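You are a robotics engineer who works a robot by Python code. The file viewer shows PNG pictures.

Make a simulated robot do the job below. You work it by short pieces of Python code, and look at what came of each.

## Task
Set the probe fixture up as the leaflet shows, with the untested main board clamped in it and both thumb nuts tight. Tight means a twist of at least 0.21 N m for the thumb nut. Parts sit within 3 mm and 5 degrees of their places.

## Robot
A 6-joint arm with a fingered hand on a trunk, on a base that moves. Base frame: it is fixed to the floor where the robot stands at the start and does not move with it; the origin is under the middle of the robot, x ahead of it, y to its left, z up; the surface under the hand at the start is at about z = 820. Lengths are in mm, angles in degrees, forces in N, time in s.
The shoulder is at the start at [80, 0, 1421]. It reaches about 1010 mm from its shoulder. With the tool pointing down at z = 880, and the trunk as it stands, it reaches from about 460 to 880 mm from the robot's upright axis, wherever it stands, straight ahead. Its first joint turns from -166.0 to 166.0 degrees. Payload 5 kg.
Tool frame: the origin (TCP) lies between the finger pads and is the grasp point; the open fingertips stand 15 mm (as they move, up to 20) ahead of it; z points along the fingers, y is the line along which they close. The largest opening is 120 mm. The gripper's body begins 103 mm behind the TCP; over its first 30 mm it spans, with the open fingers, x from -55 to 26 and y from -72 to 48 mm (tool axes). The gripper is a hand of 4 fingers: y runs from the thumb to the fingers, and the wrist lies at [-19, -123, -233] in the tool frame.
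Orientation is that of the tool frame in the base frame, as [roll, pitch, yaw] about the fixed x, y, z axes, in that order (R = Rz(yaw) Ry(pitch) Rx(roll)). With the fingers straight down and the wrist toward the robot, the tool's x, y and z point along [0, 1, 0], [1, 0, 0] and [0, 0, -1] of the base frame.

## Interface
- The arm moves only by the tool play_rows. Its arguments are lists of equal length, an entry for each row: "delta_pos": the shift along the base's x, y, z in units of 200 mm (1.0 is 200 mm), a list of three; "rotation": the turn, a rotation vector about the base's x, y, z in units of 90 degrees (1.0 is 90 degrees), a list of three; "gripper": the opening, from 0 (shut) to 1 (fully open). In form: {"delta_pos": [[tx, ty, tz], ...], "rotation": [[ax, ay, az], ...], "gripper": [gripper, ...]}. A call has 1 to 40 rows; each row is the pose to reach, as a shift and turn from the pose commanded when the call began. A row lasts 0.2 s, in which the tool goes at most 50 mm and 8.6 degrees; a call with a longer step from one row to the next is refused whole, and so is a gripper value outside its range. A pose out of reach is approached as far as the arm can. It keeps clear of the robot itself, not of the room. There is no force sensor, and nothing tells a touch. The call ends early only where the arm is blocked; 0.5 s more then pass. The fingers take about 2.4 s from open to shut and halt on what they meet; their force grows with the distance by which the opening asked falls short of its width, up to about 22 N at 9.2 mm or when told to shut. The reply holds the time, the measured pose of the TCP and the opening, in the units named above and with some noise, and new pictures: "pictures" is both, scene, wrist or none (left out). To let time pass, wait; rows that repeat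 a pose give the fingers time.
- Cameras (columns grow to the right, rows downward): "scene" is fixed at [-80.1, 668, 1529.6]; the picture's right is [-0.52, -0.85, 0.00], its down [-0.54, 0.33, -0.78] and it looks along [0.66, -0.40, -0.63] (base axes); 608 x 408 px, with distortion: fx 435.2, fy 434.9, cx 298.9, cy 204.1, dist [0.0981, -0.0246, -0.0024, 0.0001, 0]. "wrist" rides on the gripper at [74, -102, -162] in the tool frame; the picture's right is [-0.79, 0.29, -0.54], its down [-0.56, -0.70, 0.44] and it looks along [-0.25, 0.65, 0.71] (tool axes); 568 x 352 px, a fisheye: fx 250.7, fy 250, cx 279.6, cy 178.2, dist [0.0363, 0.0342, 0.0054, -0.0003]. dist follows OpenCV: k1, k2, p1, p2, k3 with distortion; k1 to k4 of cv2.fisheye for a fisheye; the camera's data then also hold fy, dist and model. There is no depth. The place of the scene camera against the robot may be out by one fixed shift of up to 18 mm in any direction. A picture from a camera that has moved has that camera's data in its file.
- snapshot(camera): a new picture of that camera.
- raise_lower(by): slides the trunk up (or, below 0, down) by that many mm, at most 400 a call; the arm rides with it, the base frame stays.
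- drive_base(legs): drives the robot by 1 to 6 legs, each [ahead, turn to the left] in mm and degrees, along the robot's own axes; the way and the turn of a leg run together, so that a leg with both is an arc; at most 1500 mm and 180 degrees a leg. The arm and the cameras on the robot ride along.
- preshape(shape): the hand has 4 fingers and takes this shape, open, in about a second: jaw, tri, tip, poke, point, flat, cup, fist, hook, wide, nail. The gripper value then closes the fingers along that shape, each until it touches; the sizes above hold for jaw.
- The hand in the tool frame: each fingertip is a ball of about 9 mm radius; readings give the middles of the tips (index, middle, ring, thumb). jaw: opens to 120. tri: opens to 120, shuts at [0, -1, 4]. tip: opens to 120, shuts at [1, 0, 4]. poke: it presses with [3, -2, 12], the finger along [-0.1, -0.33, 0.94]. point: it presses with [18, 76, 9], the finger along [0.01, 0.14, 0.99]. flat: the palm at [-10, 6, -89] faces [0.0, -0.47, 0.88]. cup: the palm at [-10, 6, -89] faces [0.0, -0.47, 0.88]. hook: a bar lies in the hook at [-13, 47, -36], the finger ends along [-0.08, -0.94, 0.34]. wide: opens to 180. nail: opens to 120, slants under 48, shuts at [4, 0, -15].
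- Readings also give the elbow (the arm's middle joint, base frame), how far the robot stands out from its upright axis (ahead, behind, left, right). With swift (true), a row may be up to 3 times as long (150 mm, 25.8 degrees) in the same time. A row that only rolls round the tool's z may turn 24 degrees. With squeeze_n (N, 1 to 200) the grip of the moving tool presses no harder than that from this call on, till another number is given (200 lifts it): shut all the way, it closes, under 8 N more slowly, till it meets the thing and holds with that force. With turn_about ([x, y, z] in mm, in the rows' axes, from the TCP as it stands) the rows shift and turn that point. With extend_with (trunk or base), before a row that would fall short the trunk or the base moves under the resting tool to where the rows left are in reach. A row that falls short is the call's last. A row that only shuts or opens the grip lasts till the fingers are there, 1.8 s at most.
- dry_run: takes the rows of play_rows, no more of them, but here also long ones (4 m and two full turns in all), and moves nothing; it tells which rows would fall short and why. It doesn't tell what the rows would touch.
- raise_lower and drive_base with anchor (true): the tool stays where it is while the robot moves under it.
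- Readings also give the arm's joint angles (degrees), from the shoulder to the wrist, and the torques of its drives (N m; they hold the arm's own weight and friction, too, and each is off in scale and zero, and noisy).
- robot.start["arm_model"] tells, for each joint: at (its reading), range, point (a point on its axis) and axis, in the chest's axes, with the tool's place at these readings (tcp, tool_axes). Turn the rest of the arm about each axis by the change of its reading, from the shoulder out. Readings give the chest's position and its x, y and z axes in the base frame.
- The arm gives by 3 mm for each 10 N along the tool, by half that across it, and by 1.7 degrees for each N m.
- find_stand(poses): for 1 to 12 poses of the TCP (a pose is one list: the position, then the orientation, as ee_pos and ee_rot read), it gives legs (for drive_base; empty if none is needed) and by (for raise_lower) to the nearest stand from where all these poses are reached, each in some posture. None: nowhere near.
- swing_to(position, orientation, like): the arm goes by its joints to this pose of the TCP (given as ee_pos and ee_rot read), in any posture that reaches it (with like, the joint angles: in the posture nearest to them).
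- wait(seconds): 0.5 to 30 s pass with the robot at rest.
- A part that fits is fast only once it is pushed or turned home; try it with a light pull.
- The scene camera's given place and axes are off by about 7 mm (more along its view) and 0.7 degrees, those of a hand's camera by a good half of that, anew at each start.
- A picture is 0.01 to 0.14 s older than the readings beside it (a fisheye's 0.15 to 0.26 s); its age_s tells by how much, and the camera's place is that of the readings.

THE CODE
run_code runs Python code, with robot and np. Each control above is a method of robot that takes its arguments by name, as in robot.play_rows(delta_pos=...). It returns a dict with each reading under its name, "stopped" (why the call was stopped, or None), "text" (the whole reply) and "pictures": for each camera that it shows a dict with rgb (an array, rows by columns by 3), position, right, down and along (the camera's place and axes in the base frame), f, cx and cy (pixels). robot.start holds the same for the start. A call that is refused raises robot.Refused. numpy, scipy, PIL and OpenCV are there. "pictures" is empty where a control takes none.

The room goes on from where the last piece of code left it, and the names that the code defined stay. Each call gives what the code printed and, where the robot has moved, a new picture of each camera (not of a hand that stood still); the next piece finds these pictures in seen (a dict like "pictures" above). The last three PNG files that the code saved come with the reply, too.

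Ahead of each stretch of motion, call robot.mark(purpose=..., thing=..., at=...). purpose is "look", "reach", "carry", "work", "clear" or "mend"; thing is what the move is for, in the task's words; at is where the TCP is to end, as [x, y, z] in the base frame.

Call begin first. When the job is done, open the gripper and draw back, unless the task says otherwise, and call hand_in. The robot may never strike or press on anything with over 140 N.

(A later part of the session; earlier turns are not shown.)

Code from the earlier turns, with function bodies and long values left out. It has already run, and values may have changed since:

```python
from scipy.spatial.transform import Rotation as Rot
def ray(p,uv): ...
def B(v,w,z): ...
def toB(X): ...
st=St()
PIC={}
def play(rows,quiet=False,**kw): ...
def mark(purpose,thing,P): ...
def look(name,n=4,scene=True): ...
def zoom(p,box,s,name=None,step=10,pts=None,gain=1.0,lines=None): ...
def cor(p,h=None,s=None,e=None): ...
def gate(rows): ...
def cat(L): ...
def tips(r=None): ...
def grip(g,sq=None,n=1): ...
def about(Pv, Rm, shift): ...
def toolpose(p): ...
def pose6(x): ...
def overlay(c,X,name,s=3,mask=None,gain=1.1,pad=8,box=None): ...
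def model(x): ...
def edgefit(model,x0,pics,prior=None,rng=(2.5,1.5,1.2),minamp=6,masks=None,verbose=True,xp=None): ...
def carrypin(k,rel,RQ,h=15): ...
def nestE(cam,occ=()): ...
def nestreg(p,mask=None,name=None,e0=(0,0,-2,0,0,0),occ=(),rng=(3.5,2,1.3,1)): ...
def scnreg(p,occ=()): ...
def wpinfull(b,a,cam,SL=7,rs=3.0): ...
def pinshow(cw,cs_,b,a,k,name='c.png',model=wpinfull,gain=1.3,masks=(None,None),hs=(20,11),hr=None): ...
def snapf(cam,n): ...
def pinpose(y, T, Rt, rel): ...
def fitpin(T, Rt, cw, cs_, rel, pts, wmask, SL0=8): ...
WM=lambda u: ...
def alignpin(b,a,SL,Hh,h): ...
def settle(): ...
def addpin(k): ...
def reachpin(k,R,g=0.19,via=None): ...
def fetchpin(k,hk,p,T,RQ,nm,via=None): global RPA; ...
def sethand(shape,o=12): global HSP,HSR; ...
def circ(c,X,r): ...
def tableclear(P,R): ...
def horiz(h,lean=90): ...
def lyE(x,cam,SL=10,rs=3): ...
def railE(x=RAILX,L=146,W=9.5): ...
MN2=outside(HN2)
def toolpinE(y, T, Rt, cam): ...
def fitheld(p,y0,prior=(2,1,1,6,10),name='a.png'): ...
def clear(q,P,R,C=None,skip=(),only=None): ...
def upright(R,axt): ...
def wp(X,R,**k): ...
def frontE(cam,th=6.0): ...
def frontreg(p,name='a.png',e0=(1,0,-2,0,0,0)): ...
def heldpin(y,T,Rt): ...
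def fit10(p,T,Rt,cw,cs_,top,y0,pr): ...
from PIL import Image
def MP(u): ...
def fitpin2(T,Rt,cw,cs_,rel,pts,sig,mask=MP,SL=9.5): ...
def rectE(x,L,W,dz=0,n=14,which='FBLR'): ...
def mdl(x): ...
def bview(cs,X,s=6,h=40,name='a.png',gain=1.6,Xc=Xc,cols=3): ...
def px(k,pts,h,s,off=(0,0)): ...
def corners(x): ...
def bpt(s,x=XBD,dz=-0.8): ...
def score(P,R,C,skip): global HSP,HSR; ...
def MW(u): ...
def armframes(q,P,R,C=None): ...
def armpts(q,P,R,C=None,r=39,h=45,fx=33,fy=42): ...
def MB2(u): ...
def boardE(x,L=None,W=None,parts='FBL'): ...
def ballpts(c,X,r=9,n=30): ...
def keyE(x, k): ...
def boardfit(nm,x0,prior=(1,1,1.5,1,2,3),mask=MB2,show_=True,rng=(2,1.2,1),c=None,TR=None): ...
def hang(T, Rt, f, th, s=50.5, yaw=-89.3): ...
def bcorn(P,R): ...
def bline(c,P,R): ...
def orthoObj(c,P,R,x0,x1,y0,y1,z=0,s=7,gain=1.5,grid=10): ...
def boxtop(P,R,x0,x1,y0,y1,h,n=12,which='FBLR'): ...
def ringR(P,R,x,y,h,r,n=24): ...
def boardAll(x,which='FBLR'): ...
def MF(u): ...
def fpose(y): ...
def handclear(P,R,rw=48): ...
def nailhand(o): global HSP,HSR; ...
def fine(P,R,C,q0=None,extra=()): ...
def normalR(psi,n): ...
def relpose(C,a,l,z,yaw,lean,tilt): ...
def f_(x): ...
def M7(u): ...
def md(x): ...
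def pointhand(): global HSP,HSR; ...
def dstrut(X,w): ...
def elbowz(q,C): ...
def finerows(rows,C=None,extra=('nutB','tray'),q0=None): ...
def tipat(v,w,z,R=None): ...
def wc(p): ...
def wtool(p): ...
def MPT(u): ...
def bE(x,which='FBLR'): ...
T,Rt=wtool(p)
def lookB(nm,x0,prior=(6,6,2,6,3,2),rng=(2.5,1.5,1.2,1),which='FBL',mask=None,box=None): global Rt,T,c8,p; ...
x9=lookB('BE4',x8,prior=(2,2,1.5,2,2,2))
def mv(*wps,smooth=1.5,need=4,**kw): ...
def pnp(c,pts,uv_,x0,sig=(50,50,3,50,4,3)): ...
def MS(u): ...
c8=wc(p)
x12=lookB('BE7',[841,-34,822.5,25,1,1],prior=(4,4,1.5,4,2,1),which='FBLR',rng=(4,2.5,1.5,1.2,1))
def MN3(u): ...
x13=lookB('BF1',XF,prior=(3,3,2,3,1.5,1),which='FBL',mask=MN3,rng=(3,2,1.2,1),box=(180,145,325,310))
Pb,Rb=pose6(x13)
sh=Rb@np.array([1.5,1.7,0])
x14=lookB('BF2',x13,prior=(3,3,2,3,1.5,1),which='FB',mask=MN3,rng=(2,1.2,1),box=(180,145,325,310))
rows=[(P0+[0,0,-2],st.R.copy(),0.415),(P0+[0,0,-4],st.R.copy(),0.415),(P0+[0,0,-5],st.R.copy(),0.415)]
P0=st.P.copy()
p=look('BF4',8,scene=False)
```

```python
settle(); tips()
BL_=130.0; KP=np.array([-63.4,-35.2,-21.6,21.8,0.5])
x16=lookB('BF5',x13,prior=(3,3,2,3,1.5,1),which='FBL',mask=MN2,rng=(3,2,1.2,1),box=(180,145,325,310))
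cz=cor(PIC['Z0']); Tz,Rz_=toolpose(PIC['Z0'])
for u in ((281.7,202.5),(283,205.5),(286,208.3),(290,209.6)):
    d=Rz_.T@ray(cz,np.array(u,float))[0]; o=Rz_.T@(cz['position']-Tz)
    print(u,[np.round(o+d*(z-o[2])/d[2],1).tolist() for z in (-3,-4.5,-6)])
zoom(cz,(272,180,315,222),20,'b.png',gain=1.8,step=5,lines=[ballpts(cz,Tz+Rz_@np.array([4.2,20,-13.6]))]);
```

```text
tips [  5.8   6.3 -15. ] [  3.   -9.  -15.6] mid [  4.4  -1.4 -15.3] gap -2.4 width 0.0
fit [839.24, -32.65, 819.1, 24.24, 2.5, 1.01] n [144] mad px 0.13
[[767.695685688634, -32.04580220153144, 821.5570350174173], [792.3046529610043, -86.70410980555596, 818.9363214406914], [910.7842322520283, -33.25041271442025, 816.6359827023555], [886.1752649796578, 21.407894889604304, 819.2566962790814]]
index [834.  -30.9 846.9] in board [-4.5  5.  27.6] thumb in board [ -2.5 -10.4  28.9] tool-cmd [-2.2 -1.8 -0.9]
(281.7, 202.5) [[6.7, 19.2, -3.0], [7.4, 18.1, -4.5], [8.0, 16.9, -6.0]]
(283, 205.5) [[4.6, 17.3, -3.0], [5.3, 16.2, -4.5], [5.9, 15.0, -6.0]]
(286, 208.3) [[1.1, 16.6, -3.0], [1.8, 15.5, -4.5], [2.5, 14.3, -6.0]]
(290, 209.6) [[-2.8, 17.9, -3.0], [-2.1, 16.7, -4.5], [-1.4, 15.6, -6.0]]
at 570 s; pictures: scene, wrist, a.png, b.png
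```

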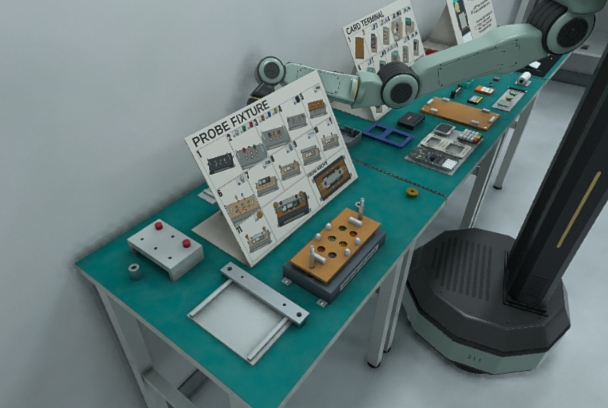

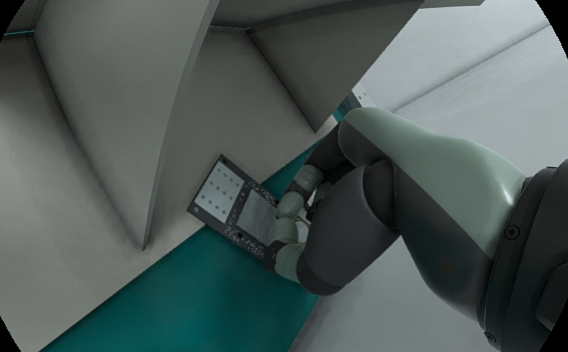

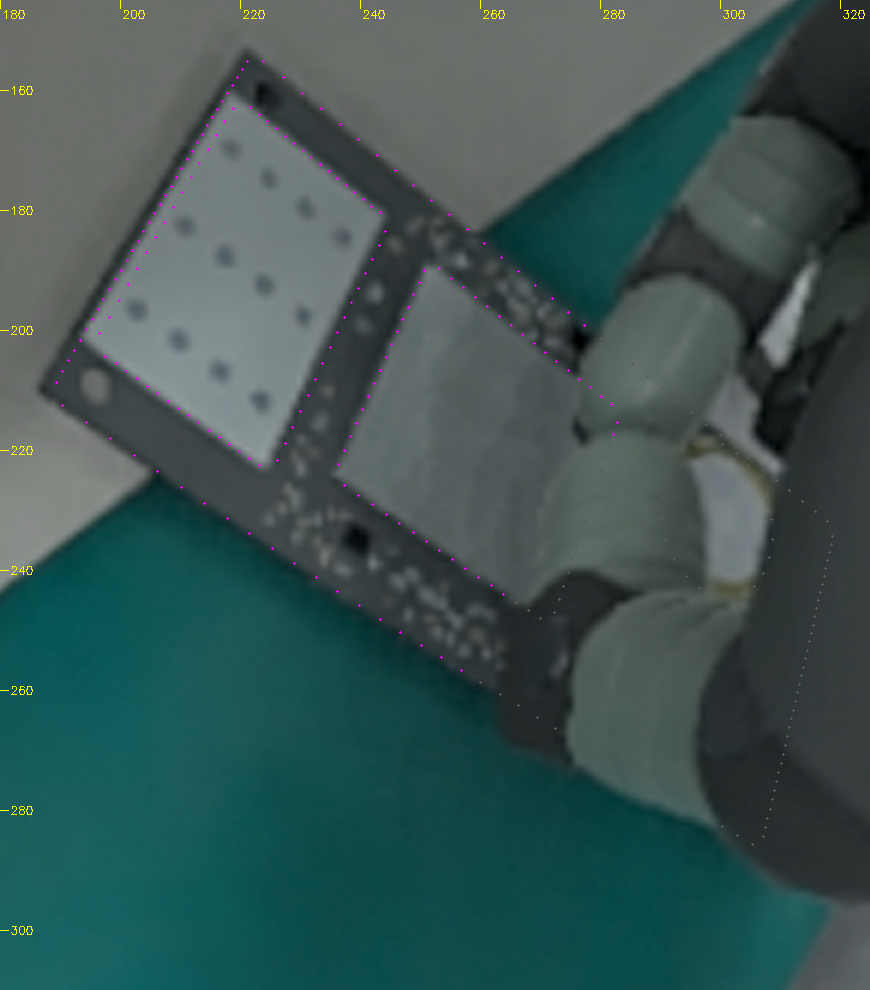

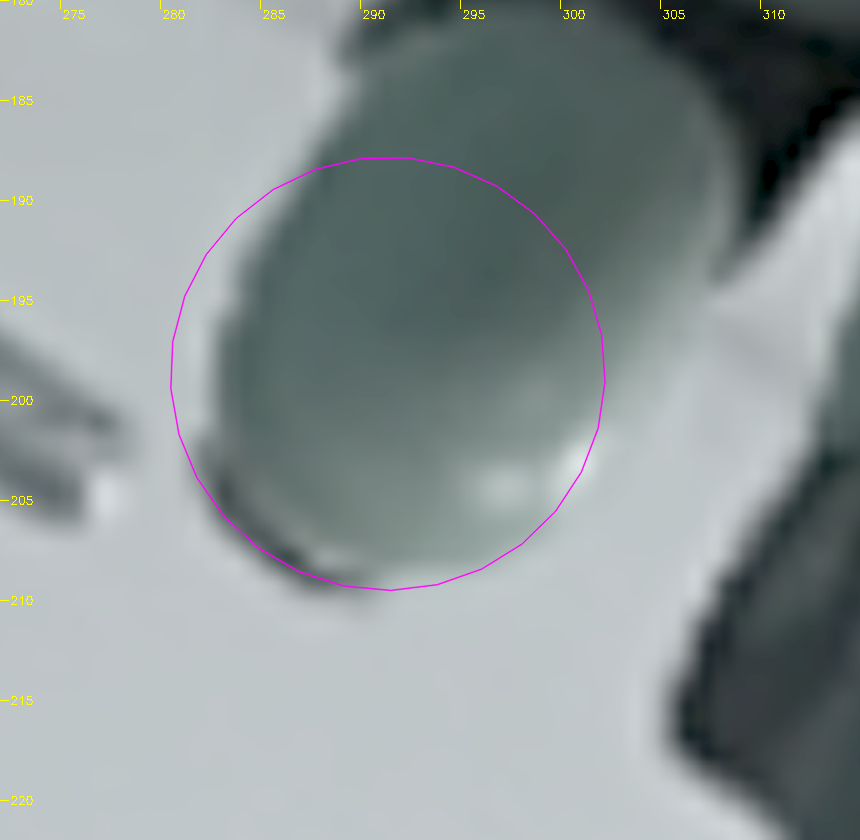

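```python
BM=np.array([130.2,-63.4,-34.5,-21.7,21.8,-27.6,11.9,-18.5,18.5,3.45,35.1,12.7,12.6,4.8,0.4])
def bE2(x,m=None,which='FBLR'):
    m=BM if m is None else m; P,R=pose6(x)
    return cat([boxtop(P,R,-m[0]/2,m[0]/2,-30,30,0,36,which),boxtop(P,R,*m[1:5],m[14],n=16),boxtop(P,R,*m[5:10],16),ringR(P,R,m[10],m[11],m[13],m[12])])
def shiftx(x,d=-0.85): P,R=pose6(x); return np.r_[toB(P+d*R[:,0]),x[3:]]
def MS7(u): u=np.atleast_2d(u); return MPT(u)&(u[:,0]>209-(u[:,1]-150)*0.48+1.5)
names=['BE4','BE7','BF1','BF2','K13']; cams=[wc(PIC[k]) for k in names]; msk=[MPT,MS7,MN3,MN3,None]
X0=[shiftx(x9),shiftx(x12),shiftx(x13),shiftx(x14),shiftx(np.array([866.4,56.9,831.5,-89.16,0,0]))]
def md(y): return [bE2(y[15+6*i:21+6*i],y[:15]) for i in range(5)]
y=edgefit(md,np.r_[BM,np.concatenate(X0)],cams,[.7]+[.7]*4+[.7]*4+[.5,.7,.7,.5,.5,.3]+[2,2,2,1,1.5,1]*5,rng=(1,.8,.8),masks=msk,minamp=3,verbose=False)
BM=y[:15]; BL_=BM[0]; print(BM.round(2)); print(y[15:].reshape(5,6).round(2))
bE=lambda x,which='FBLR':bE2(x,None,which)
Image.fromarray(np.hstack([overlay(cams[0],md(y)[0][0],None,5,MPT,gain=1.5,box=(210,120,345,290)),overlay(cams[2],md(y)[2][0],None,5,MN3,gain=1.5,box=(180,140,320,310))])).save('b.png')
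x16=lookB('BF5',y[27:33],prior=(3,3,2,3,1.5,1),which='FBL',mask=MN2,rng=(3,2,1,.8),box=(180,145,325,310))
```

```text
[129.3 -63.2 -35.  -21.8  21.8 -27.2  11.5 -18.3  18.1   3.2  34.8  13.   12.2   5.    0.7]
[[833.4  17.9 830.  -41.6  14.6   2.1]
 [841.6 -35.5 824.4  24.6   0.6   0.3]
 [841.5 -35.4 822.3  24.3   1.4  -0.2]
 [839.7 -34.5 822.3  24.    2.2   0.4]
 [866.4  56.8 832.  -89.3   0.5  -0.7]]
fit [839.4, -34.75, 822.39, 23.65, 1.3, -0.19] n [126] mad px 0.08
[[768.1395585026179, -33.21937881329712, 822.8493074896885], [792.2053962714098, -88.16456150110504, 821.4846273478247], [910.6671035266742, -36.289544841583236, 821.9227969309145], [886.6012657578822, 18.655637846224607, 823.2874770727783]]
index [834.  -30.9 846.9] in board [-3.3  6.2 24.4] thumb in board [-1.1 -9.1 25.3] tool-cmd [-2.2 -1.8 -0.9]
at 570 s; pictures: b.png, a.png
```

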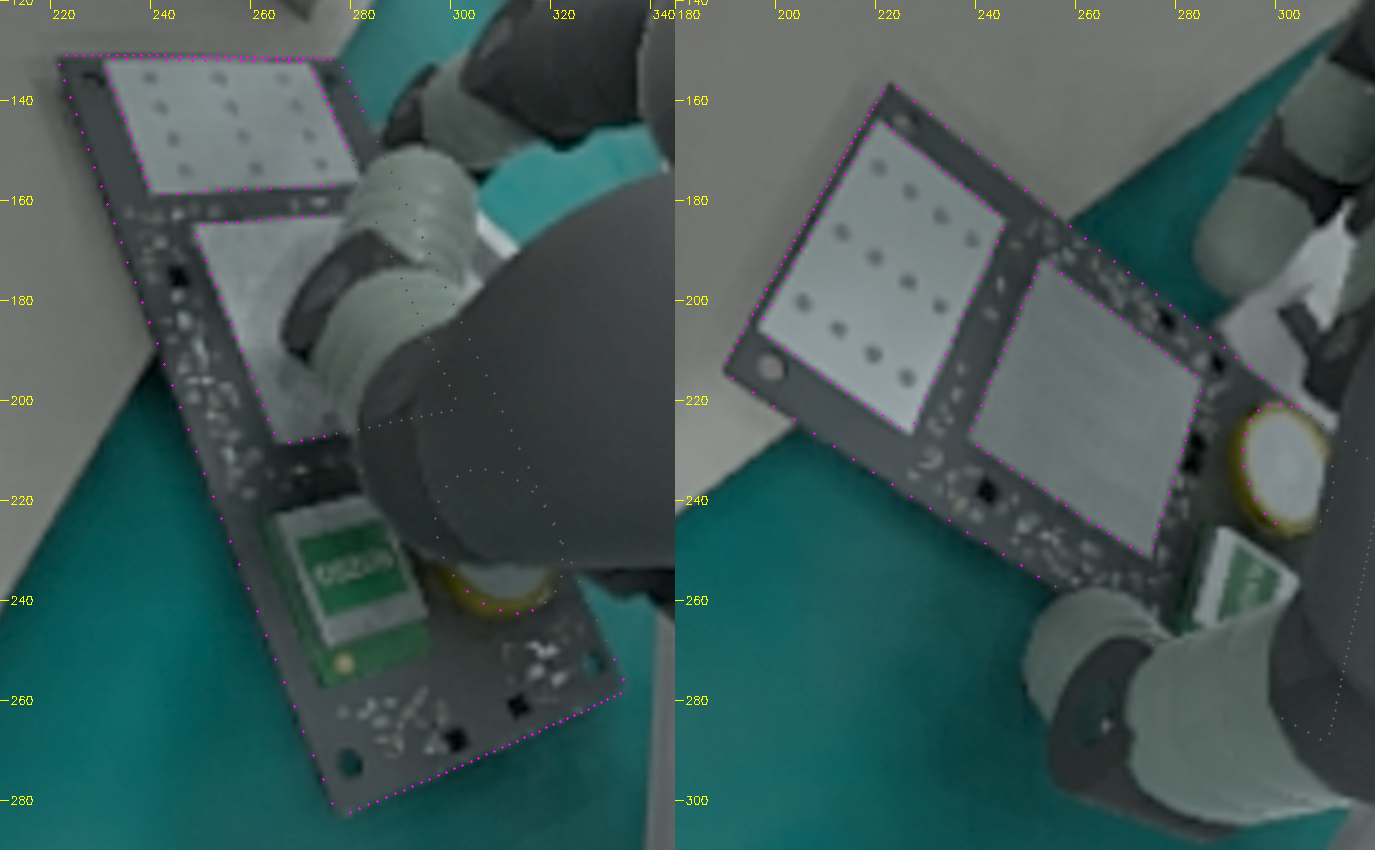

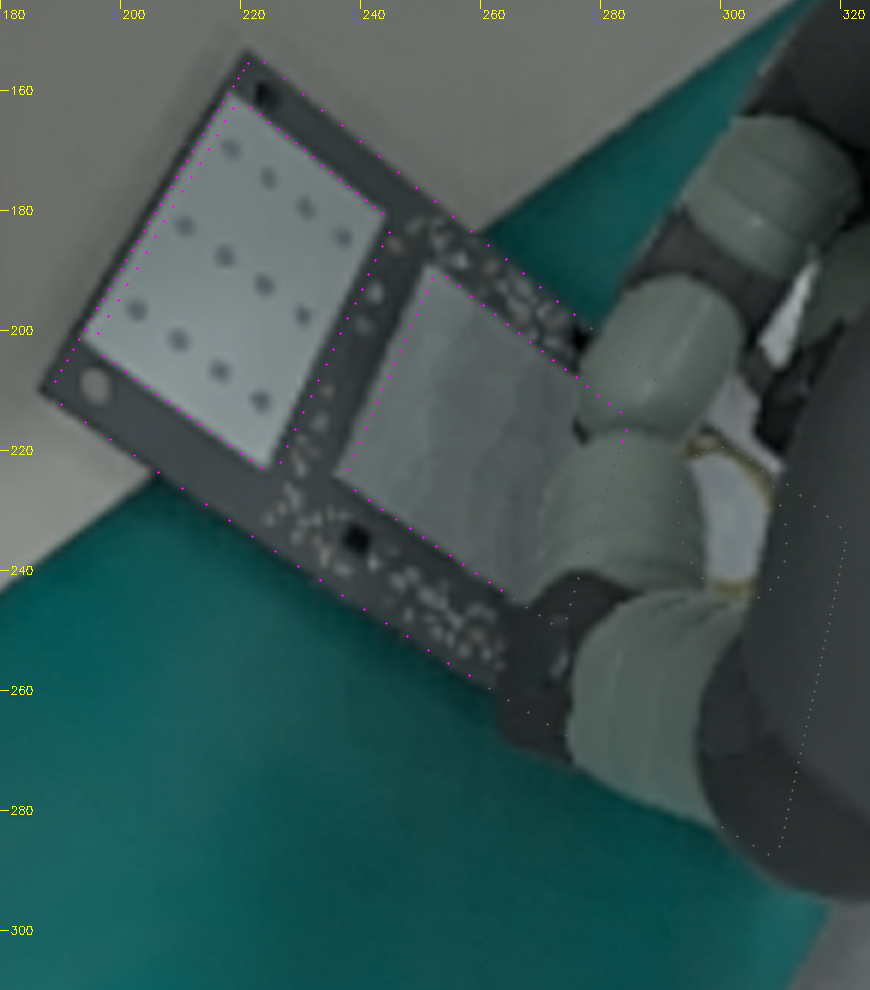

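```python
def featE(x):
    m=BM; P,R=pose6(x); return cat([boxtop(P,R,*m[1:5],m[14],n=16),boxtop(P,R,*m[5:10],16),ringR(P,R,m[10],m[11],m[13],m[12])])
def fitboard(c,x0,prior,mask,which='FBL',rng=(3,2,1.2)):
    x=edgefit(lambda x:[featE(x)],x0,[c],prior,rng=rng,masks=[mask],minamp=14,verbose=False)
    return edgefit(lambda x:[bE(x,which)],x,[c],prior,rng=(.8,.7),masks=[mask],minamp=4,xp=x0)
def lookB(nm,x0,prior=(3,3,2,3,1.5,1),rng=(3,2,1.2),which='FBL',mask=None,box=(180,140,325,310),new=True):
    global c8,T,Rt,p
    mask=mask or MN3
    p=look(nm,8,scene=False) if new else PIC[nm]; c8=wc(p); T,Rt=wtool(p); f=np.array(p['r']['fingertips'])
    x=fitboard(c8,x0,prior,mask,which,rng)
    overlay(c8,bE(x)[0],'a.png',0,mask,gain=1.4,pad=25,box=box)
    P_,R_=pose6(x); print('index',toB(T+Rt@f[0]),'in board',R_.T@(T+Rt@f[0]-P_),'thumb in board',R_.T@(T+Rt@f[3]-P_),'tool-cmd',toB(T-p['cmd'][0])); return x
for k,mk in (('BF2',MN3),('BF3',MN3),('BF5',MN2)): xk=lookB(k,[840,-34.8,822.5,24,1,0],mask=mk,new=False)
Pb,Rb=pose6(xk); mid=Rb.T@(T+Rt@np.array([3,-0.8,-15.2])-Pb); print('closed mid in board',mid)
sh=-Rb@np.array([mid[0]+1.0,mid[1],0]); sh[2]=0
mark('mend','main board',st.P+sh+[0,0,-17])
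P0=st.P.copy(); play([(P0+sh*.5+[0,0,-1],st.R.copy(),0.45),(P0+sh+[0,0,-2],st.R.copy(),0.45),(P0+sh+[0,0,-2],st.R.copy(),0.45),(P0+sh+[0,0,-2],st.R.copy(),0.45)],squeeze_n=10); settle(); tips()
x17=lookB('BF6',xk)
```

```text
fit [839.72, -34.44, 822.23, 23.93, 2.16, 0.35] n [194] mad px 0.08
index [829.3  -1.9 830.3] in board [ 3.7 34.2  6.8] thumb in board [  1.4 -34.9   8.8] tool-cmd [-3.3 -1.3 -0.9]
fit [841.68, -33.58, 822.78, 23.85, 2.17, 0.34] n [188] mad px 0.08
index [830.4  -1.9 831.7] in board [ 2.4 33.9  7.7] thumb in board [  2.4 -34.2   9.5] tool-cmd [-0.7 -0.7  2.3]
fit [837.89, -35.33, 822.27, 23.76, 1.25, -0.05] n [175] mad px 0.07
index [834.  -30.9 846.9] in board [-1.7  6.2 24.5] thumb in board [ 0.5 -9.2 25.4] tool-cmd [-2.2 -1.8 -0.9]
closed mid in board [ 0.8 -1.  25.1]
t 570.9 bench [841.9 -30.5 833.4] err [-2.1  0.7  1.6] [ 0.2  0.4 -0.3] w 53.0 q [-27.3, 65.4, 0.0, 39.5, 32.2, -81.4, -68.5] stopped None
tips [ 1.  35.6 -9.4] [  1.2 -36.8 -10.6] mid [  1.1  -0.6 -10. ] gap 54.4 width 53.8
fit [837.67, -34.86, 822.14, 23.82, 1.28, -0.14] n [210] mad px 0.07
index [825.9  -0.6 840.9] in board [ 3.1 36.5 17.9] thumb in board [  0.5 -35.8  18.6] tool-cmd [-2.5 -1.1 -1.1]
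at 571 s; pictures: scene, wrist, a.png
```

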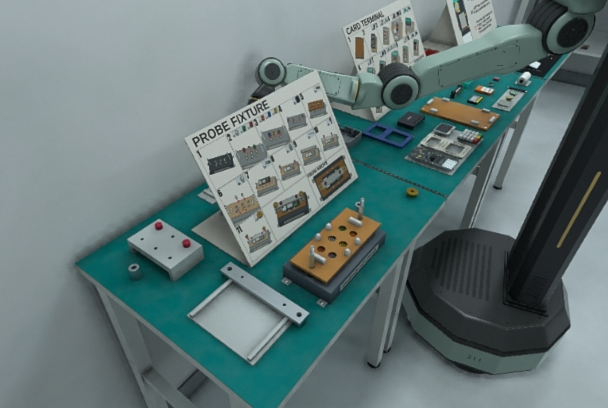

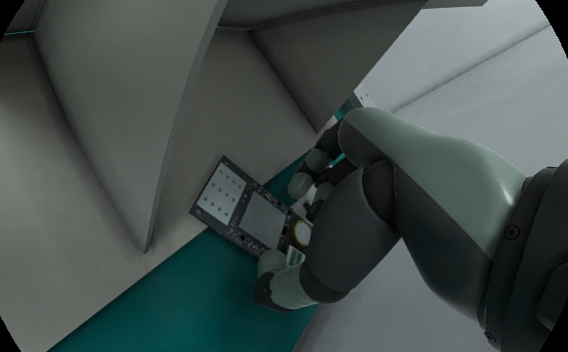

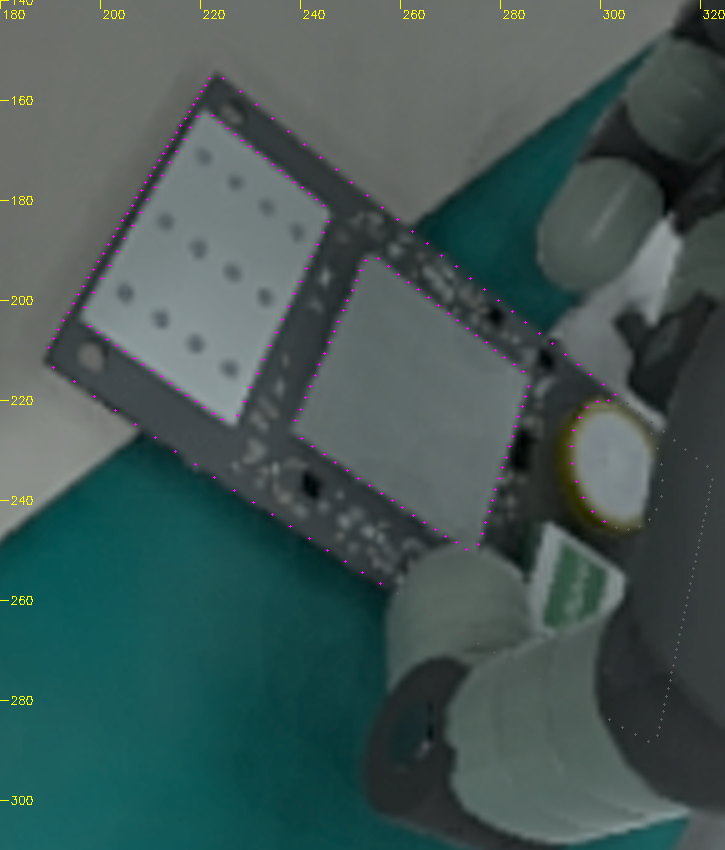

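```python
P0=st.P.copy(); Pv=P0+st.R@np.array([1,-0.6,-10]); Rm=Rot.from_rotvec(st.R[:,0]*np.radians(-0.6)).as_matrix()
wp=about(Pv,Rm,np.array([0,0,-11.0])+Rb@np.array([0,-0.3,0])); wp['v']=4
mv(wp,smooth=1.0,need=6); settle(); tips(); print(st.r['joint torques'])
x18=lookB('BF7',x17)
```

```text
fine: worst (12.8, 'leaf', -242, 1016) row 0 of 4 lowest elbow 1012 q end [-27.  65.   0.  37.  33. -80. -70.]
t 572.7 bench [842.2 -31.6 822. ] err [-1.9 -0.1  1.2] [ 0.1 -0.1  0. ] w 53.8 q [-27.2, 64.7, 0.0, 39.1, 32.9, -80.2, -69.7] stopped None
tips [ 1.  35.6 -9.4] [  1.2 -36.8 -10.6] mid [  1.1  -0.6 -10. ] gap 54.4 width 53.8
[1.21, 34.39, 0.94, 9.33, 1.08, 0.79, -0.09]
fit [838.74, -34.94, 822.49, 23.64, 1.15, -0.32] n [193] mad px 0.07
index [827.   -1.1 830.9] in board [ 2.9 35.8  7.7] thumb in board [  0.8 -36.5   7.7] tool-cmd [-1.3 -1.3 -0.3]
at 573 s; pictures: scene, wrist, a.png
```

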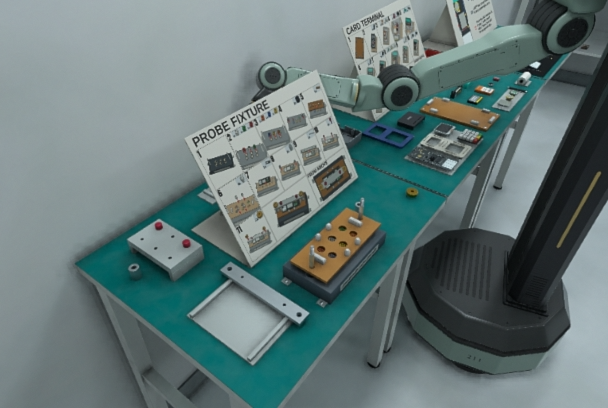

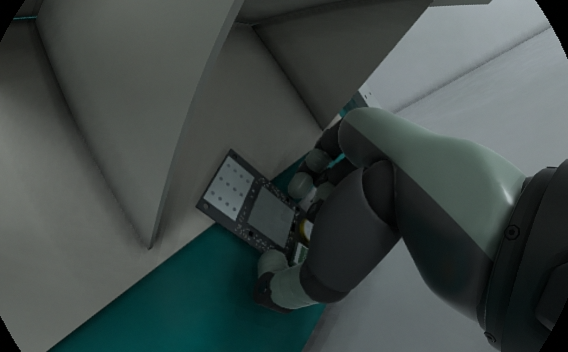

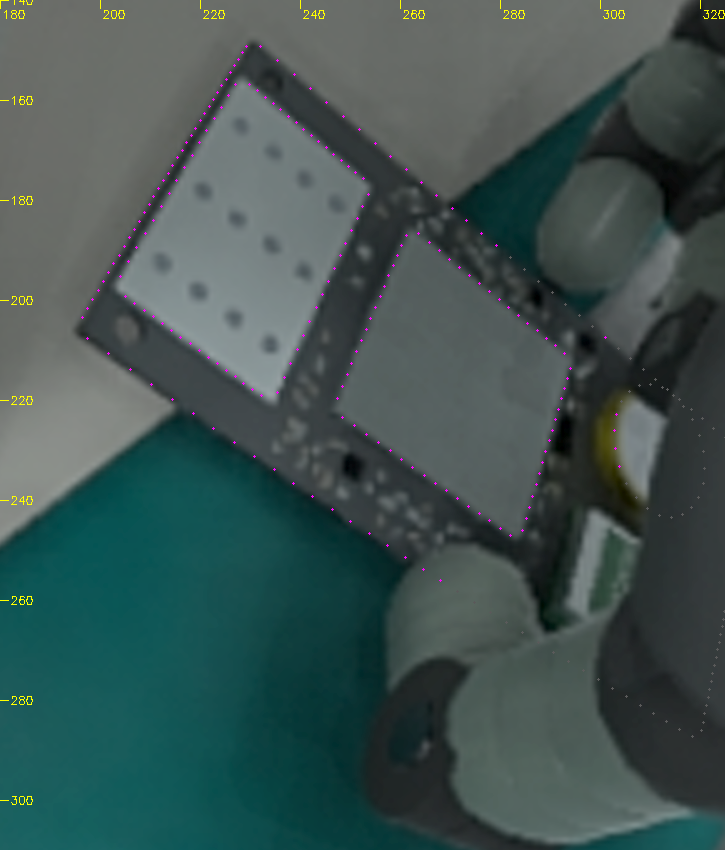

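```python
P0=st.P.copy(); R0=st.R.copy()
rows=[(P0+[0,0,-2.0],R0,0.45),(P0+[0,0,-4.6],R0,0.415),(P0+[0,0,-6.0],R0,0.385),(P0+[0,0,-6.0],R0,0.33),(P0+[0,0,-6.0],R0,0.33)]
play(rows,squeeze_n=10); settle(); tips(); print(st.r['joint torques'])
x19=lookB('BF8',x18,prior=(3,3,2,3,2,5))
```

```text
t 574.2 bench [841.2 -30.9 821.1] err [-2.9  0.5  6.3] [ 0.3 -0.1  0.1] w 51.7 q [-27.2, 64.7, 0.0, 38.6, 33.0, -79.8, -70.1] stopped None
tips [  1.8  33.5 -10.9] [  2.6 -34.6 -13.8] mid [  2.2  -0.6 -12.4] gap 50.2 width 51.7
[1.17, 30.55, 0.5, 7.02, 0.46, 0.47, -0.1]
fit [836.5, -32.73, 821.92, 23.02, 1.44, -0.19] n [191] mad px 0.07
index [825.   -1.9 829.4] in board [ 1.5 33.   6.7] thumb in board [ -0.4 -35.1   8.4] tool-cmd [-3.1  0.3  2.9]
at 575 s; pictures: scene, wrist, a.png
```

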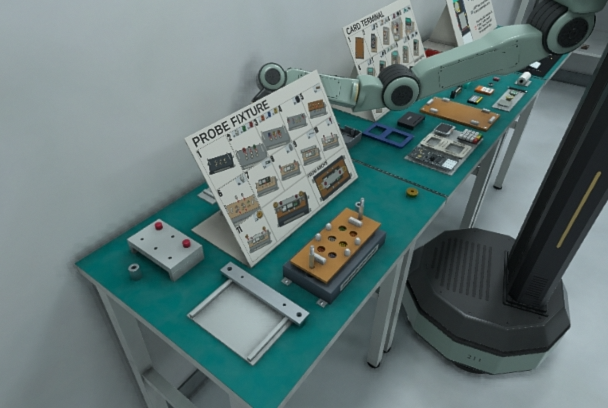

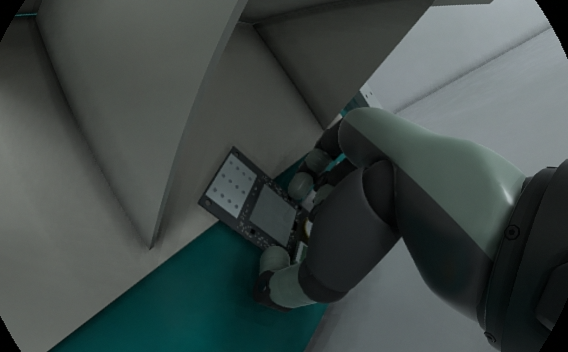

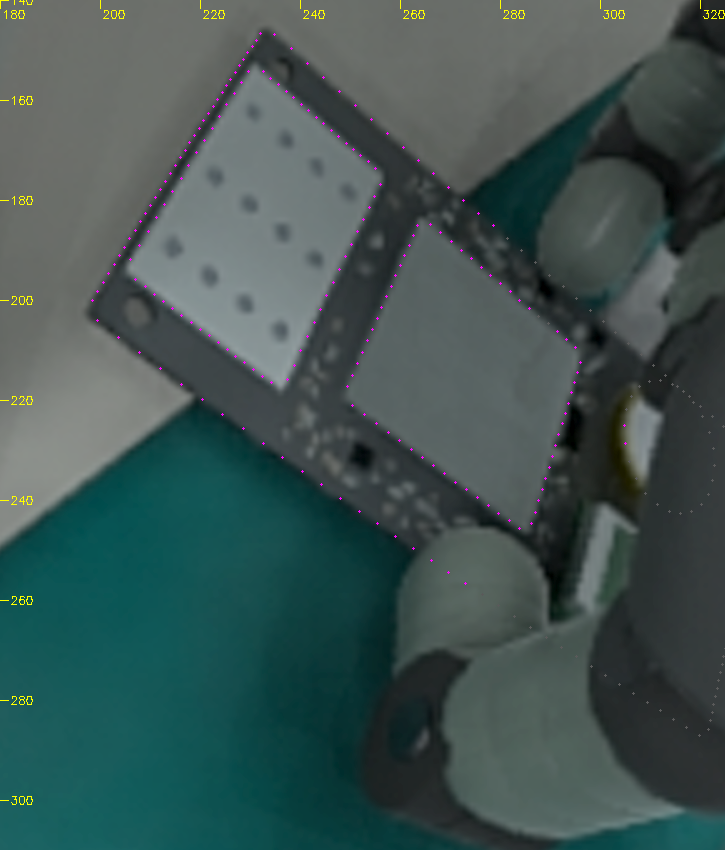

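```python
P0=st.P.copy(); R0=st.R.copy(); Pb,Rb=pose6(x19); d=Rb[:,1].copy(); d[2]=0
rows=[(P0+1.5*d,R0,0.33),(P0+1.5*d,R0,0.33),(P0+1.5*d,R0,0.33)]
play(rows,squeeze_n=16); settle(); tips(); print(st.r['joint torques'])
x20=lookB('BF9',x19,prior=(3,3,2,3,2,5))
Image.fromarray(np.hstack([zoom(PIC[k],(250,165,320,300),7,gain=1.8) for k in ('BF7','BF8','BF9')])).save('b.png')
```

```text
t 575.4 bench [841.7 -30.8 819.9] err [-1.8 -0.8  5.1] [ 0.2 -0.1  0.1] w 51.7 q [-27.3, 65.0, 0.0, 37.9, 32.9, -79.5, -70.2] stopped None
tips [  1.8  33.5 -10.9] [  2.6 -34.6 -13.8] mid [  2.2  -0.6 -12.4] gap 50.2 width 51.7
[0.19, 29.81, 0.61, 7.03, 0.62, 0.75, -0.07]
fit [837.8, -32.55, 822.61, 22.89, 1.41, -0.23] n [185] mad px 0.07
index [826.4  -1.4 830. ] in board [ 1.6 33.3  6.5] thumb in board [ -0.1 -34.8   8.3] tool-cmd [-1.1 -0.6  3.4]
at 576 s; pictures: scene, wrist, a.png, b.png
```

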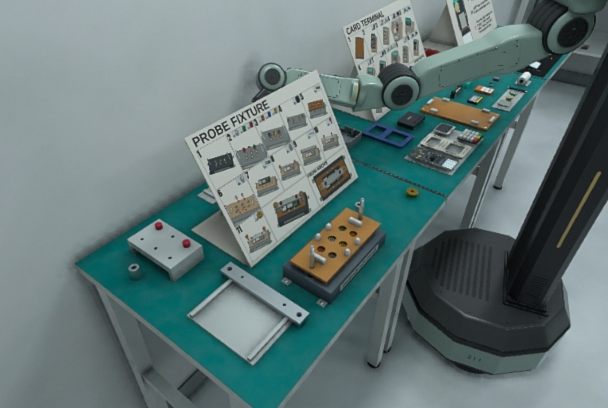

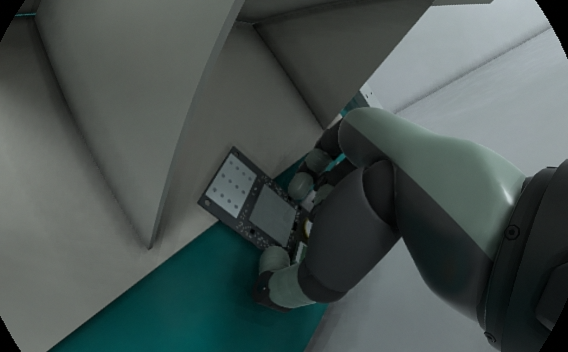

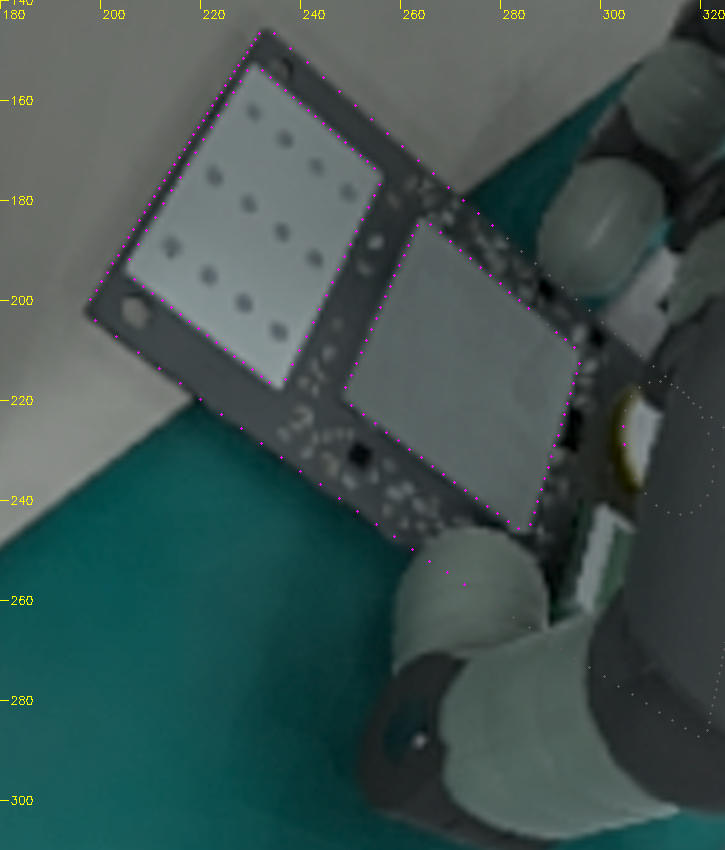

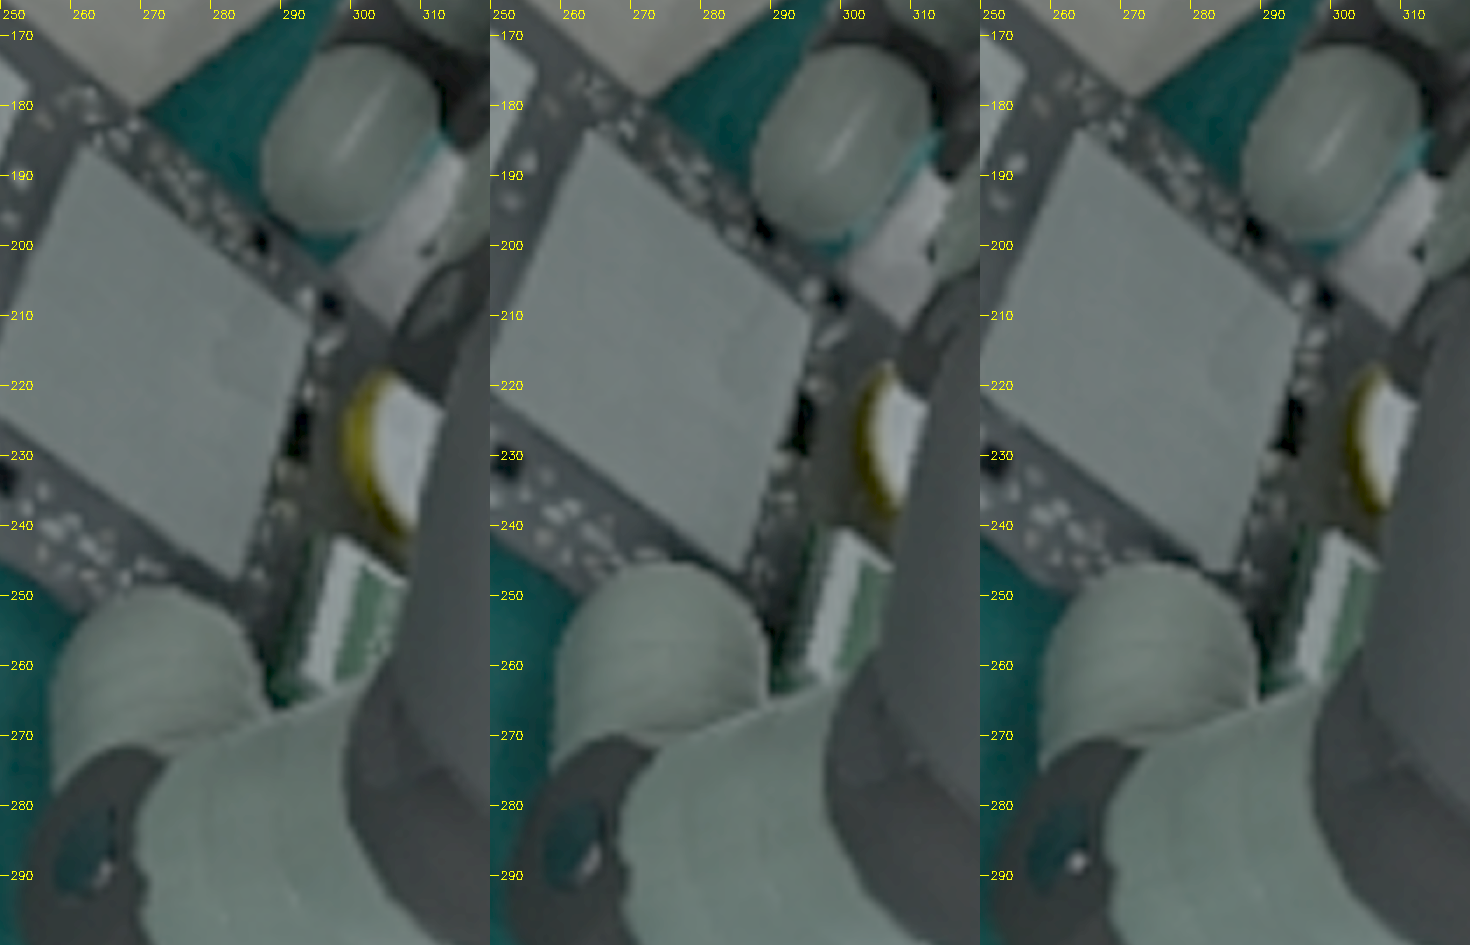

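```python
def step(dz,nm,x0,g=None,sq=None,n=4,dy=0):
    P0=st.P.copy(); R0=st.R.copy(); g=st.g if g is None else g; d=pose6(x0)[1][:,1].copy(); d[2]=0
    kw={} if sq is None else dict(squeeze_n=sq)
    play([(P0+(np.array([0,0,dz])+dy*d)*(i+1)/n,R0,g) for i in range(n)],**kw); settle(); tips(); print(st.r['joint torques'])
    return lookB(nm,x0,prior=(3,3,2,3,2,5))
x21=step(3.5,'BG1',x20,sq=9,dy=-1.0)
Image.fromarray(np.hstack([zoom(PIC[k],(250,165,320,300),7,gain=1.8) for k in ('BF9','BG1')])).save('b.png')
```

```text
t 576.8 bench [841.5 -31.1 820.1] err [-2.4 -0.1  1.8] [ 0.1 -0.1  0.1] w 51.8 q [-27.3, 64.9, 0.0, 38.4, 32.9, -79.8, -70.0] stopped None
tips [  1.8  33.5 -10.9] [  2.6 -34.6 -13.8] mid [  2.2  -0.6 -12.4] gap 50.2 width 51.8
[0.71, 32.4, 0.9, 8.0, 0.87, 0.63, -0.07]
fit [838.06, -32.76, 822.91, 22.92, 1.35, 0.01] n [192] mad px 0.08
index [826.6  -1.6 830.5] in board [ 1.6 33.3  6.8] thumb in board [ -0.2 -34.8   8.6] tool-cmd [-1.3  0.1  0.4]
at 577 s; pictures: scene, wrist, a.png, b.png
```

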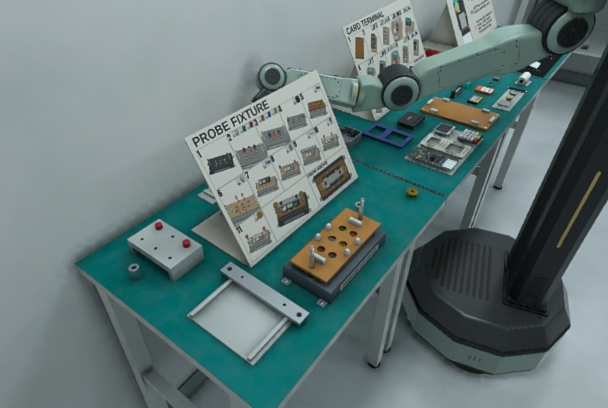

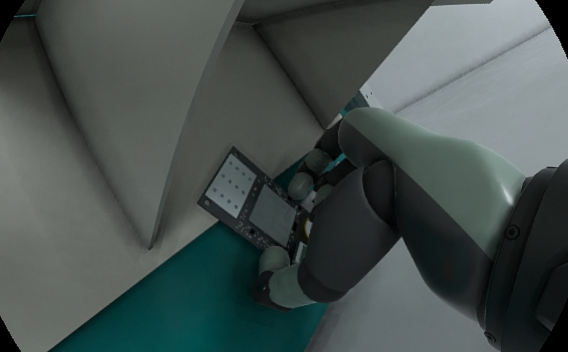

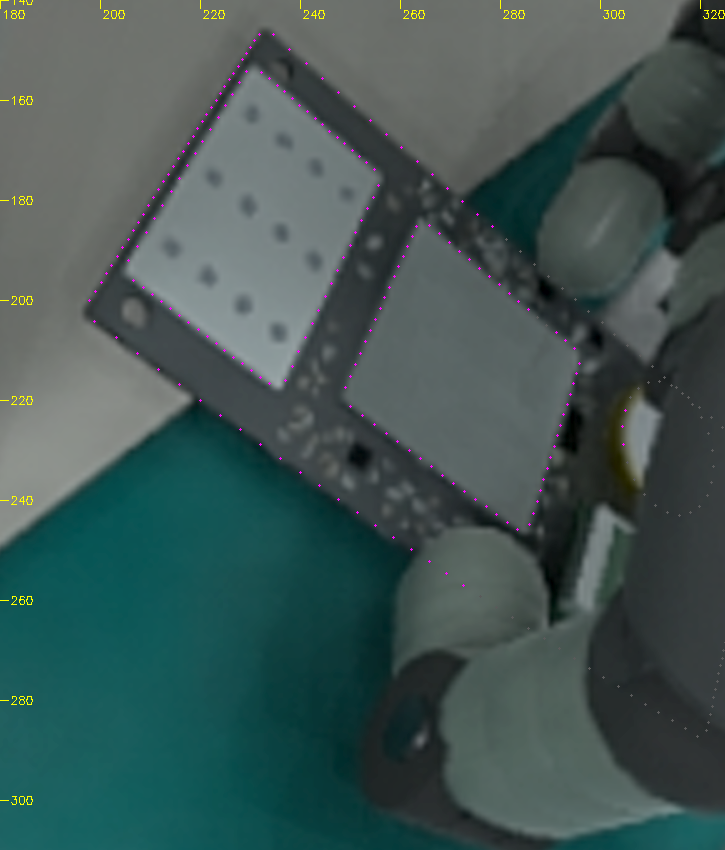

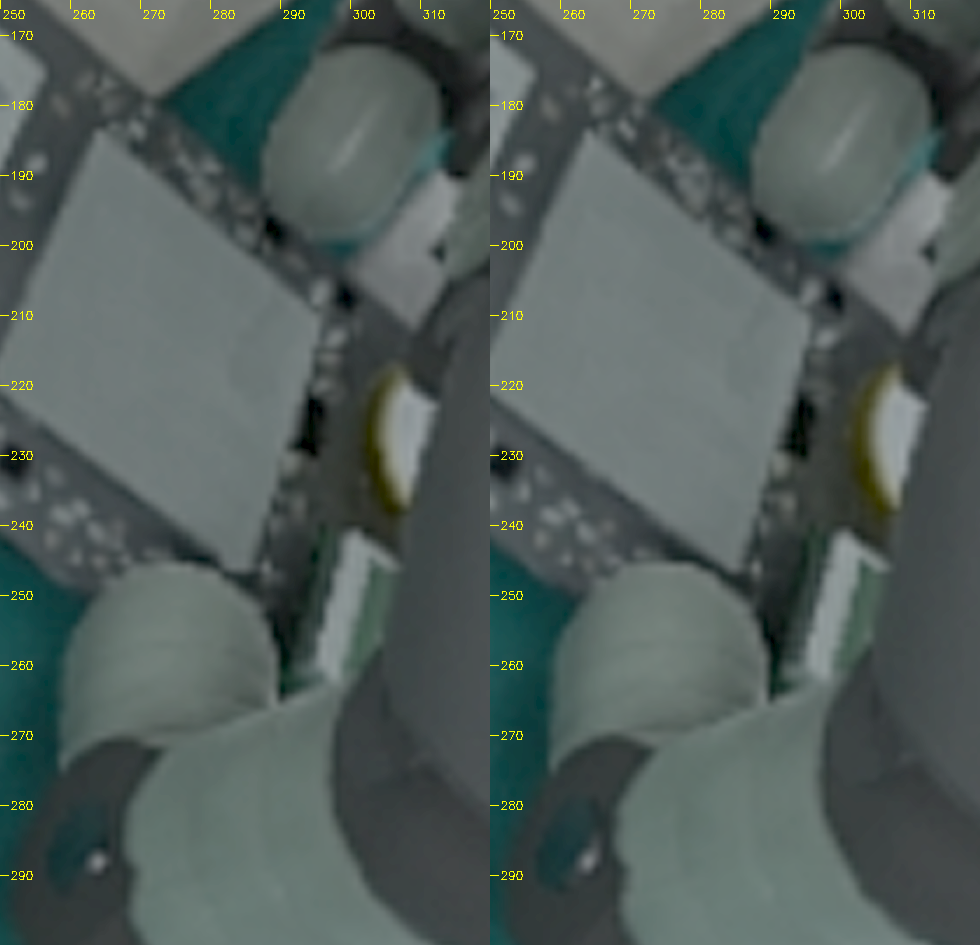

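```python
import inspect
print(x21, toB(st.P), st.g)
tips()
x22=lookB('k1',x21,prior=(3,3,2,3,2,5))
print(x22)
from PIL import Image
Image.fromarray(PIC['k1']['rgb'] if 'rgb' in PIC['k1'] else c8['rgb']).resize((1420,880),Image.LANCZOS).save('b.png')
print(BM)
```

```text
[838.1 -32.8 822.9  22.9   1.3   0. ] [843.9 -30.9 818.3] 0.33
tips [  1.8  33.5 -10.9] [  2.6 -34.6 -13.8] mid [  2.2  -0.6 -12.4] gap 50.2 width 51.8
fit [838.06, -32.75, 822.92, 22.91, 1.36, -0.02] n [191] mad px 0.08
index [826.6  -1.6 830.5] in board [ 1.6 33.3  6.8] thumb in board [ -0.2 -34.8   8.6] tool-cmd [-1.3  0.1  0.4]
[838.1 -32.8 822.9  22.9   1.4  -0. ]
[129.3 -63.2 -35.1 -21.8  21.8 -27.2  11.5 -18.3  18.1   3.2  34.8  13.   12.2   5.    0.6]
at 577 s; pictures: a.png, b.png
```

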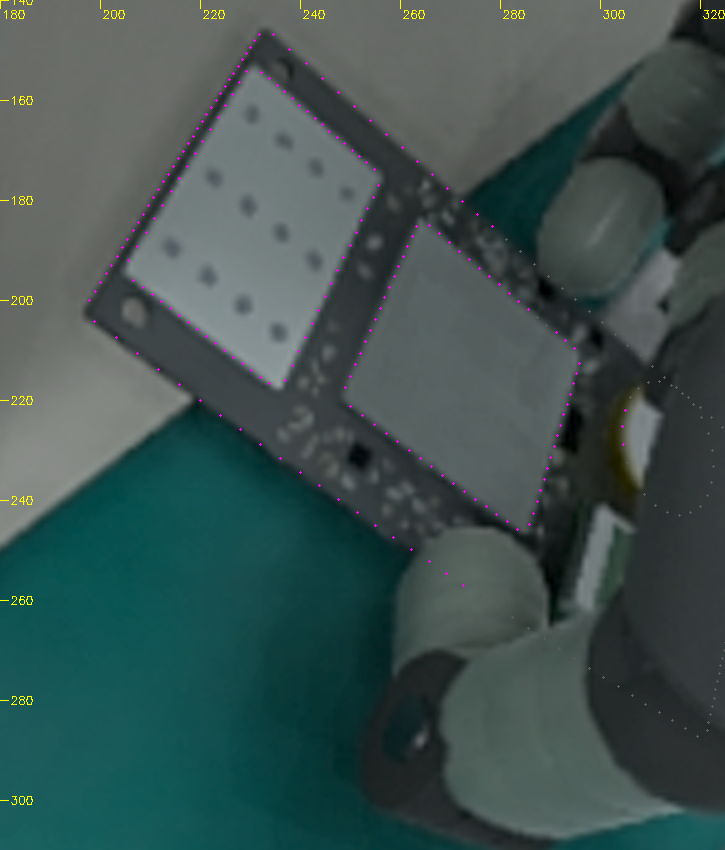

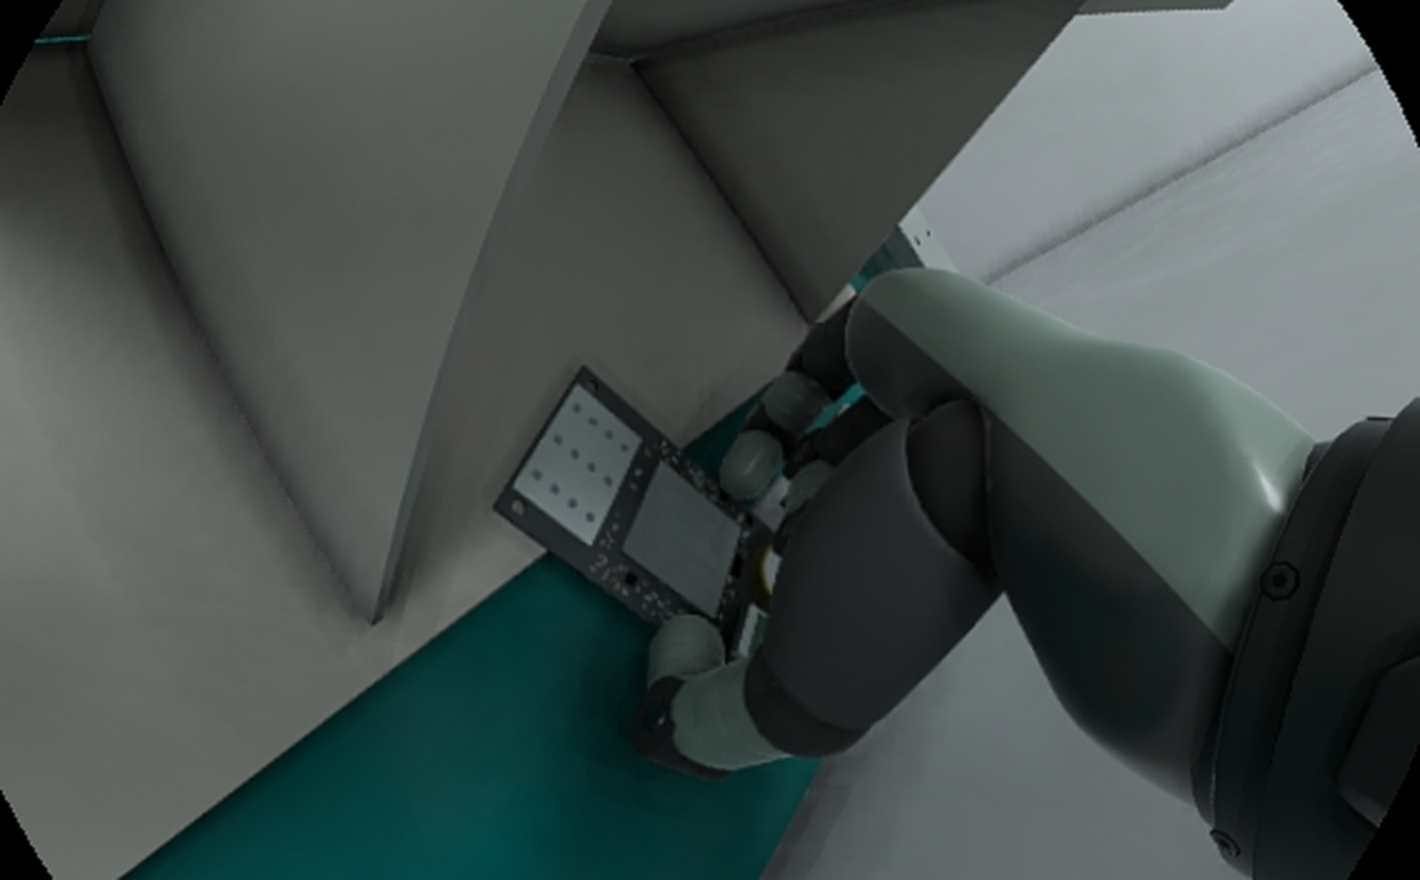

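```python
x23=step(1.0,'k2',x22)
print(x23)
```

```text
t 578.2 bench [840.5 -31.  821.7] err [-3.4 -0.1  2.4] [ 0.1 -0.1  0.1] w 51.9 q [-27.2, 64.8, 0.0, 38.6, 32.9, -79.9, -69.9] stopped None
tips [  1.8  33.5 -10.9] [  1.2 -34.5 -13.3] mid [  1.5  -0.5 -12.1] gap 50.0 width 51.9
[1.53, 33.89, 0.49, 8.88, 0.9, 0.7, -0.11]
fit [837.91, -32.5, 822.71, 22.46, 1.28, -0.26] n [191] mad px 0.07
index [826.6  -1.7 830.8] in board [ 1.3 33.   7.4] thumb in board [  1.5 -35.    8.8] tool-cmd [-1.4  0.1 -0.2]
[837.9 -32.5 822.7  22.5   1.3  -0.3]
at 579 s; pictures: scene, wrist, a.png
```

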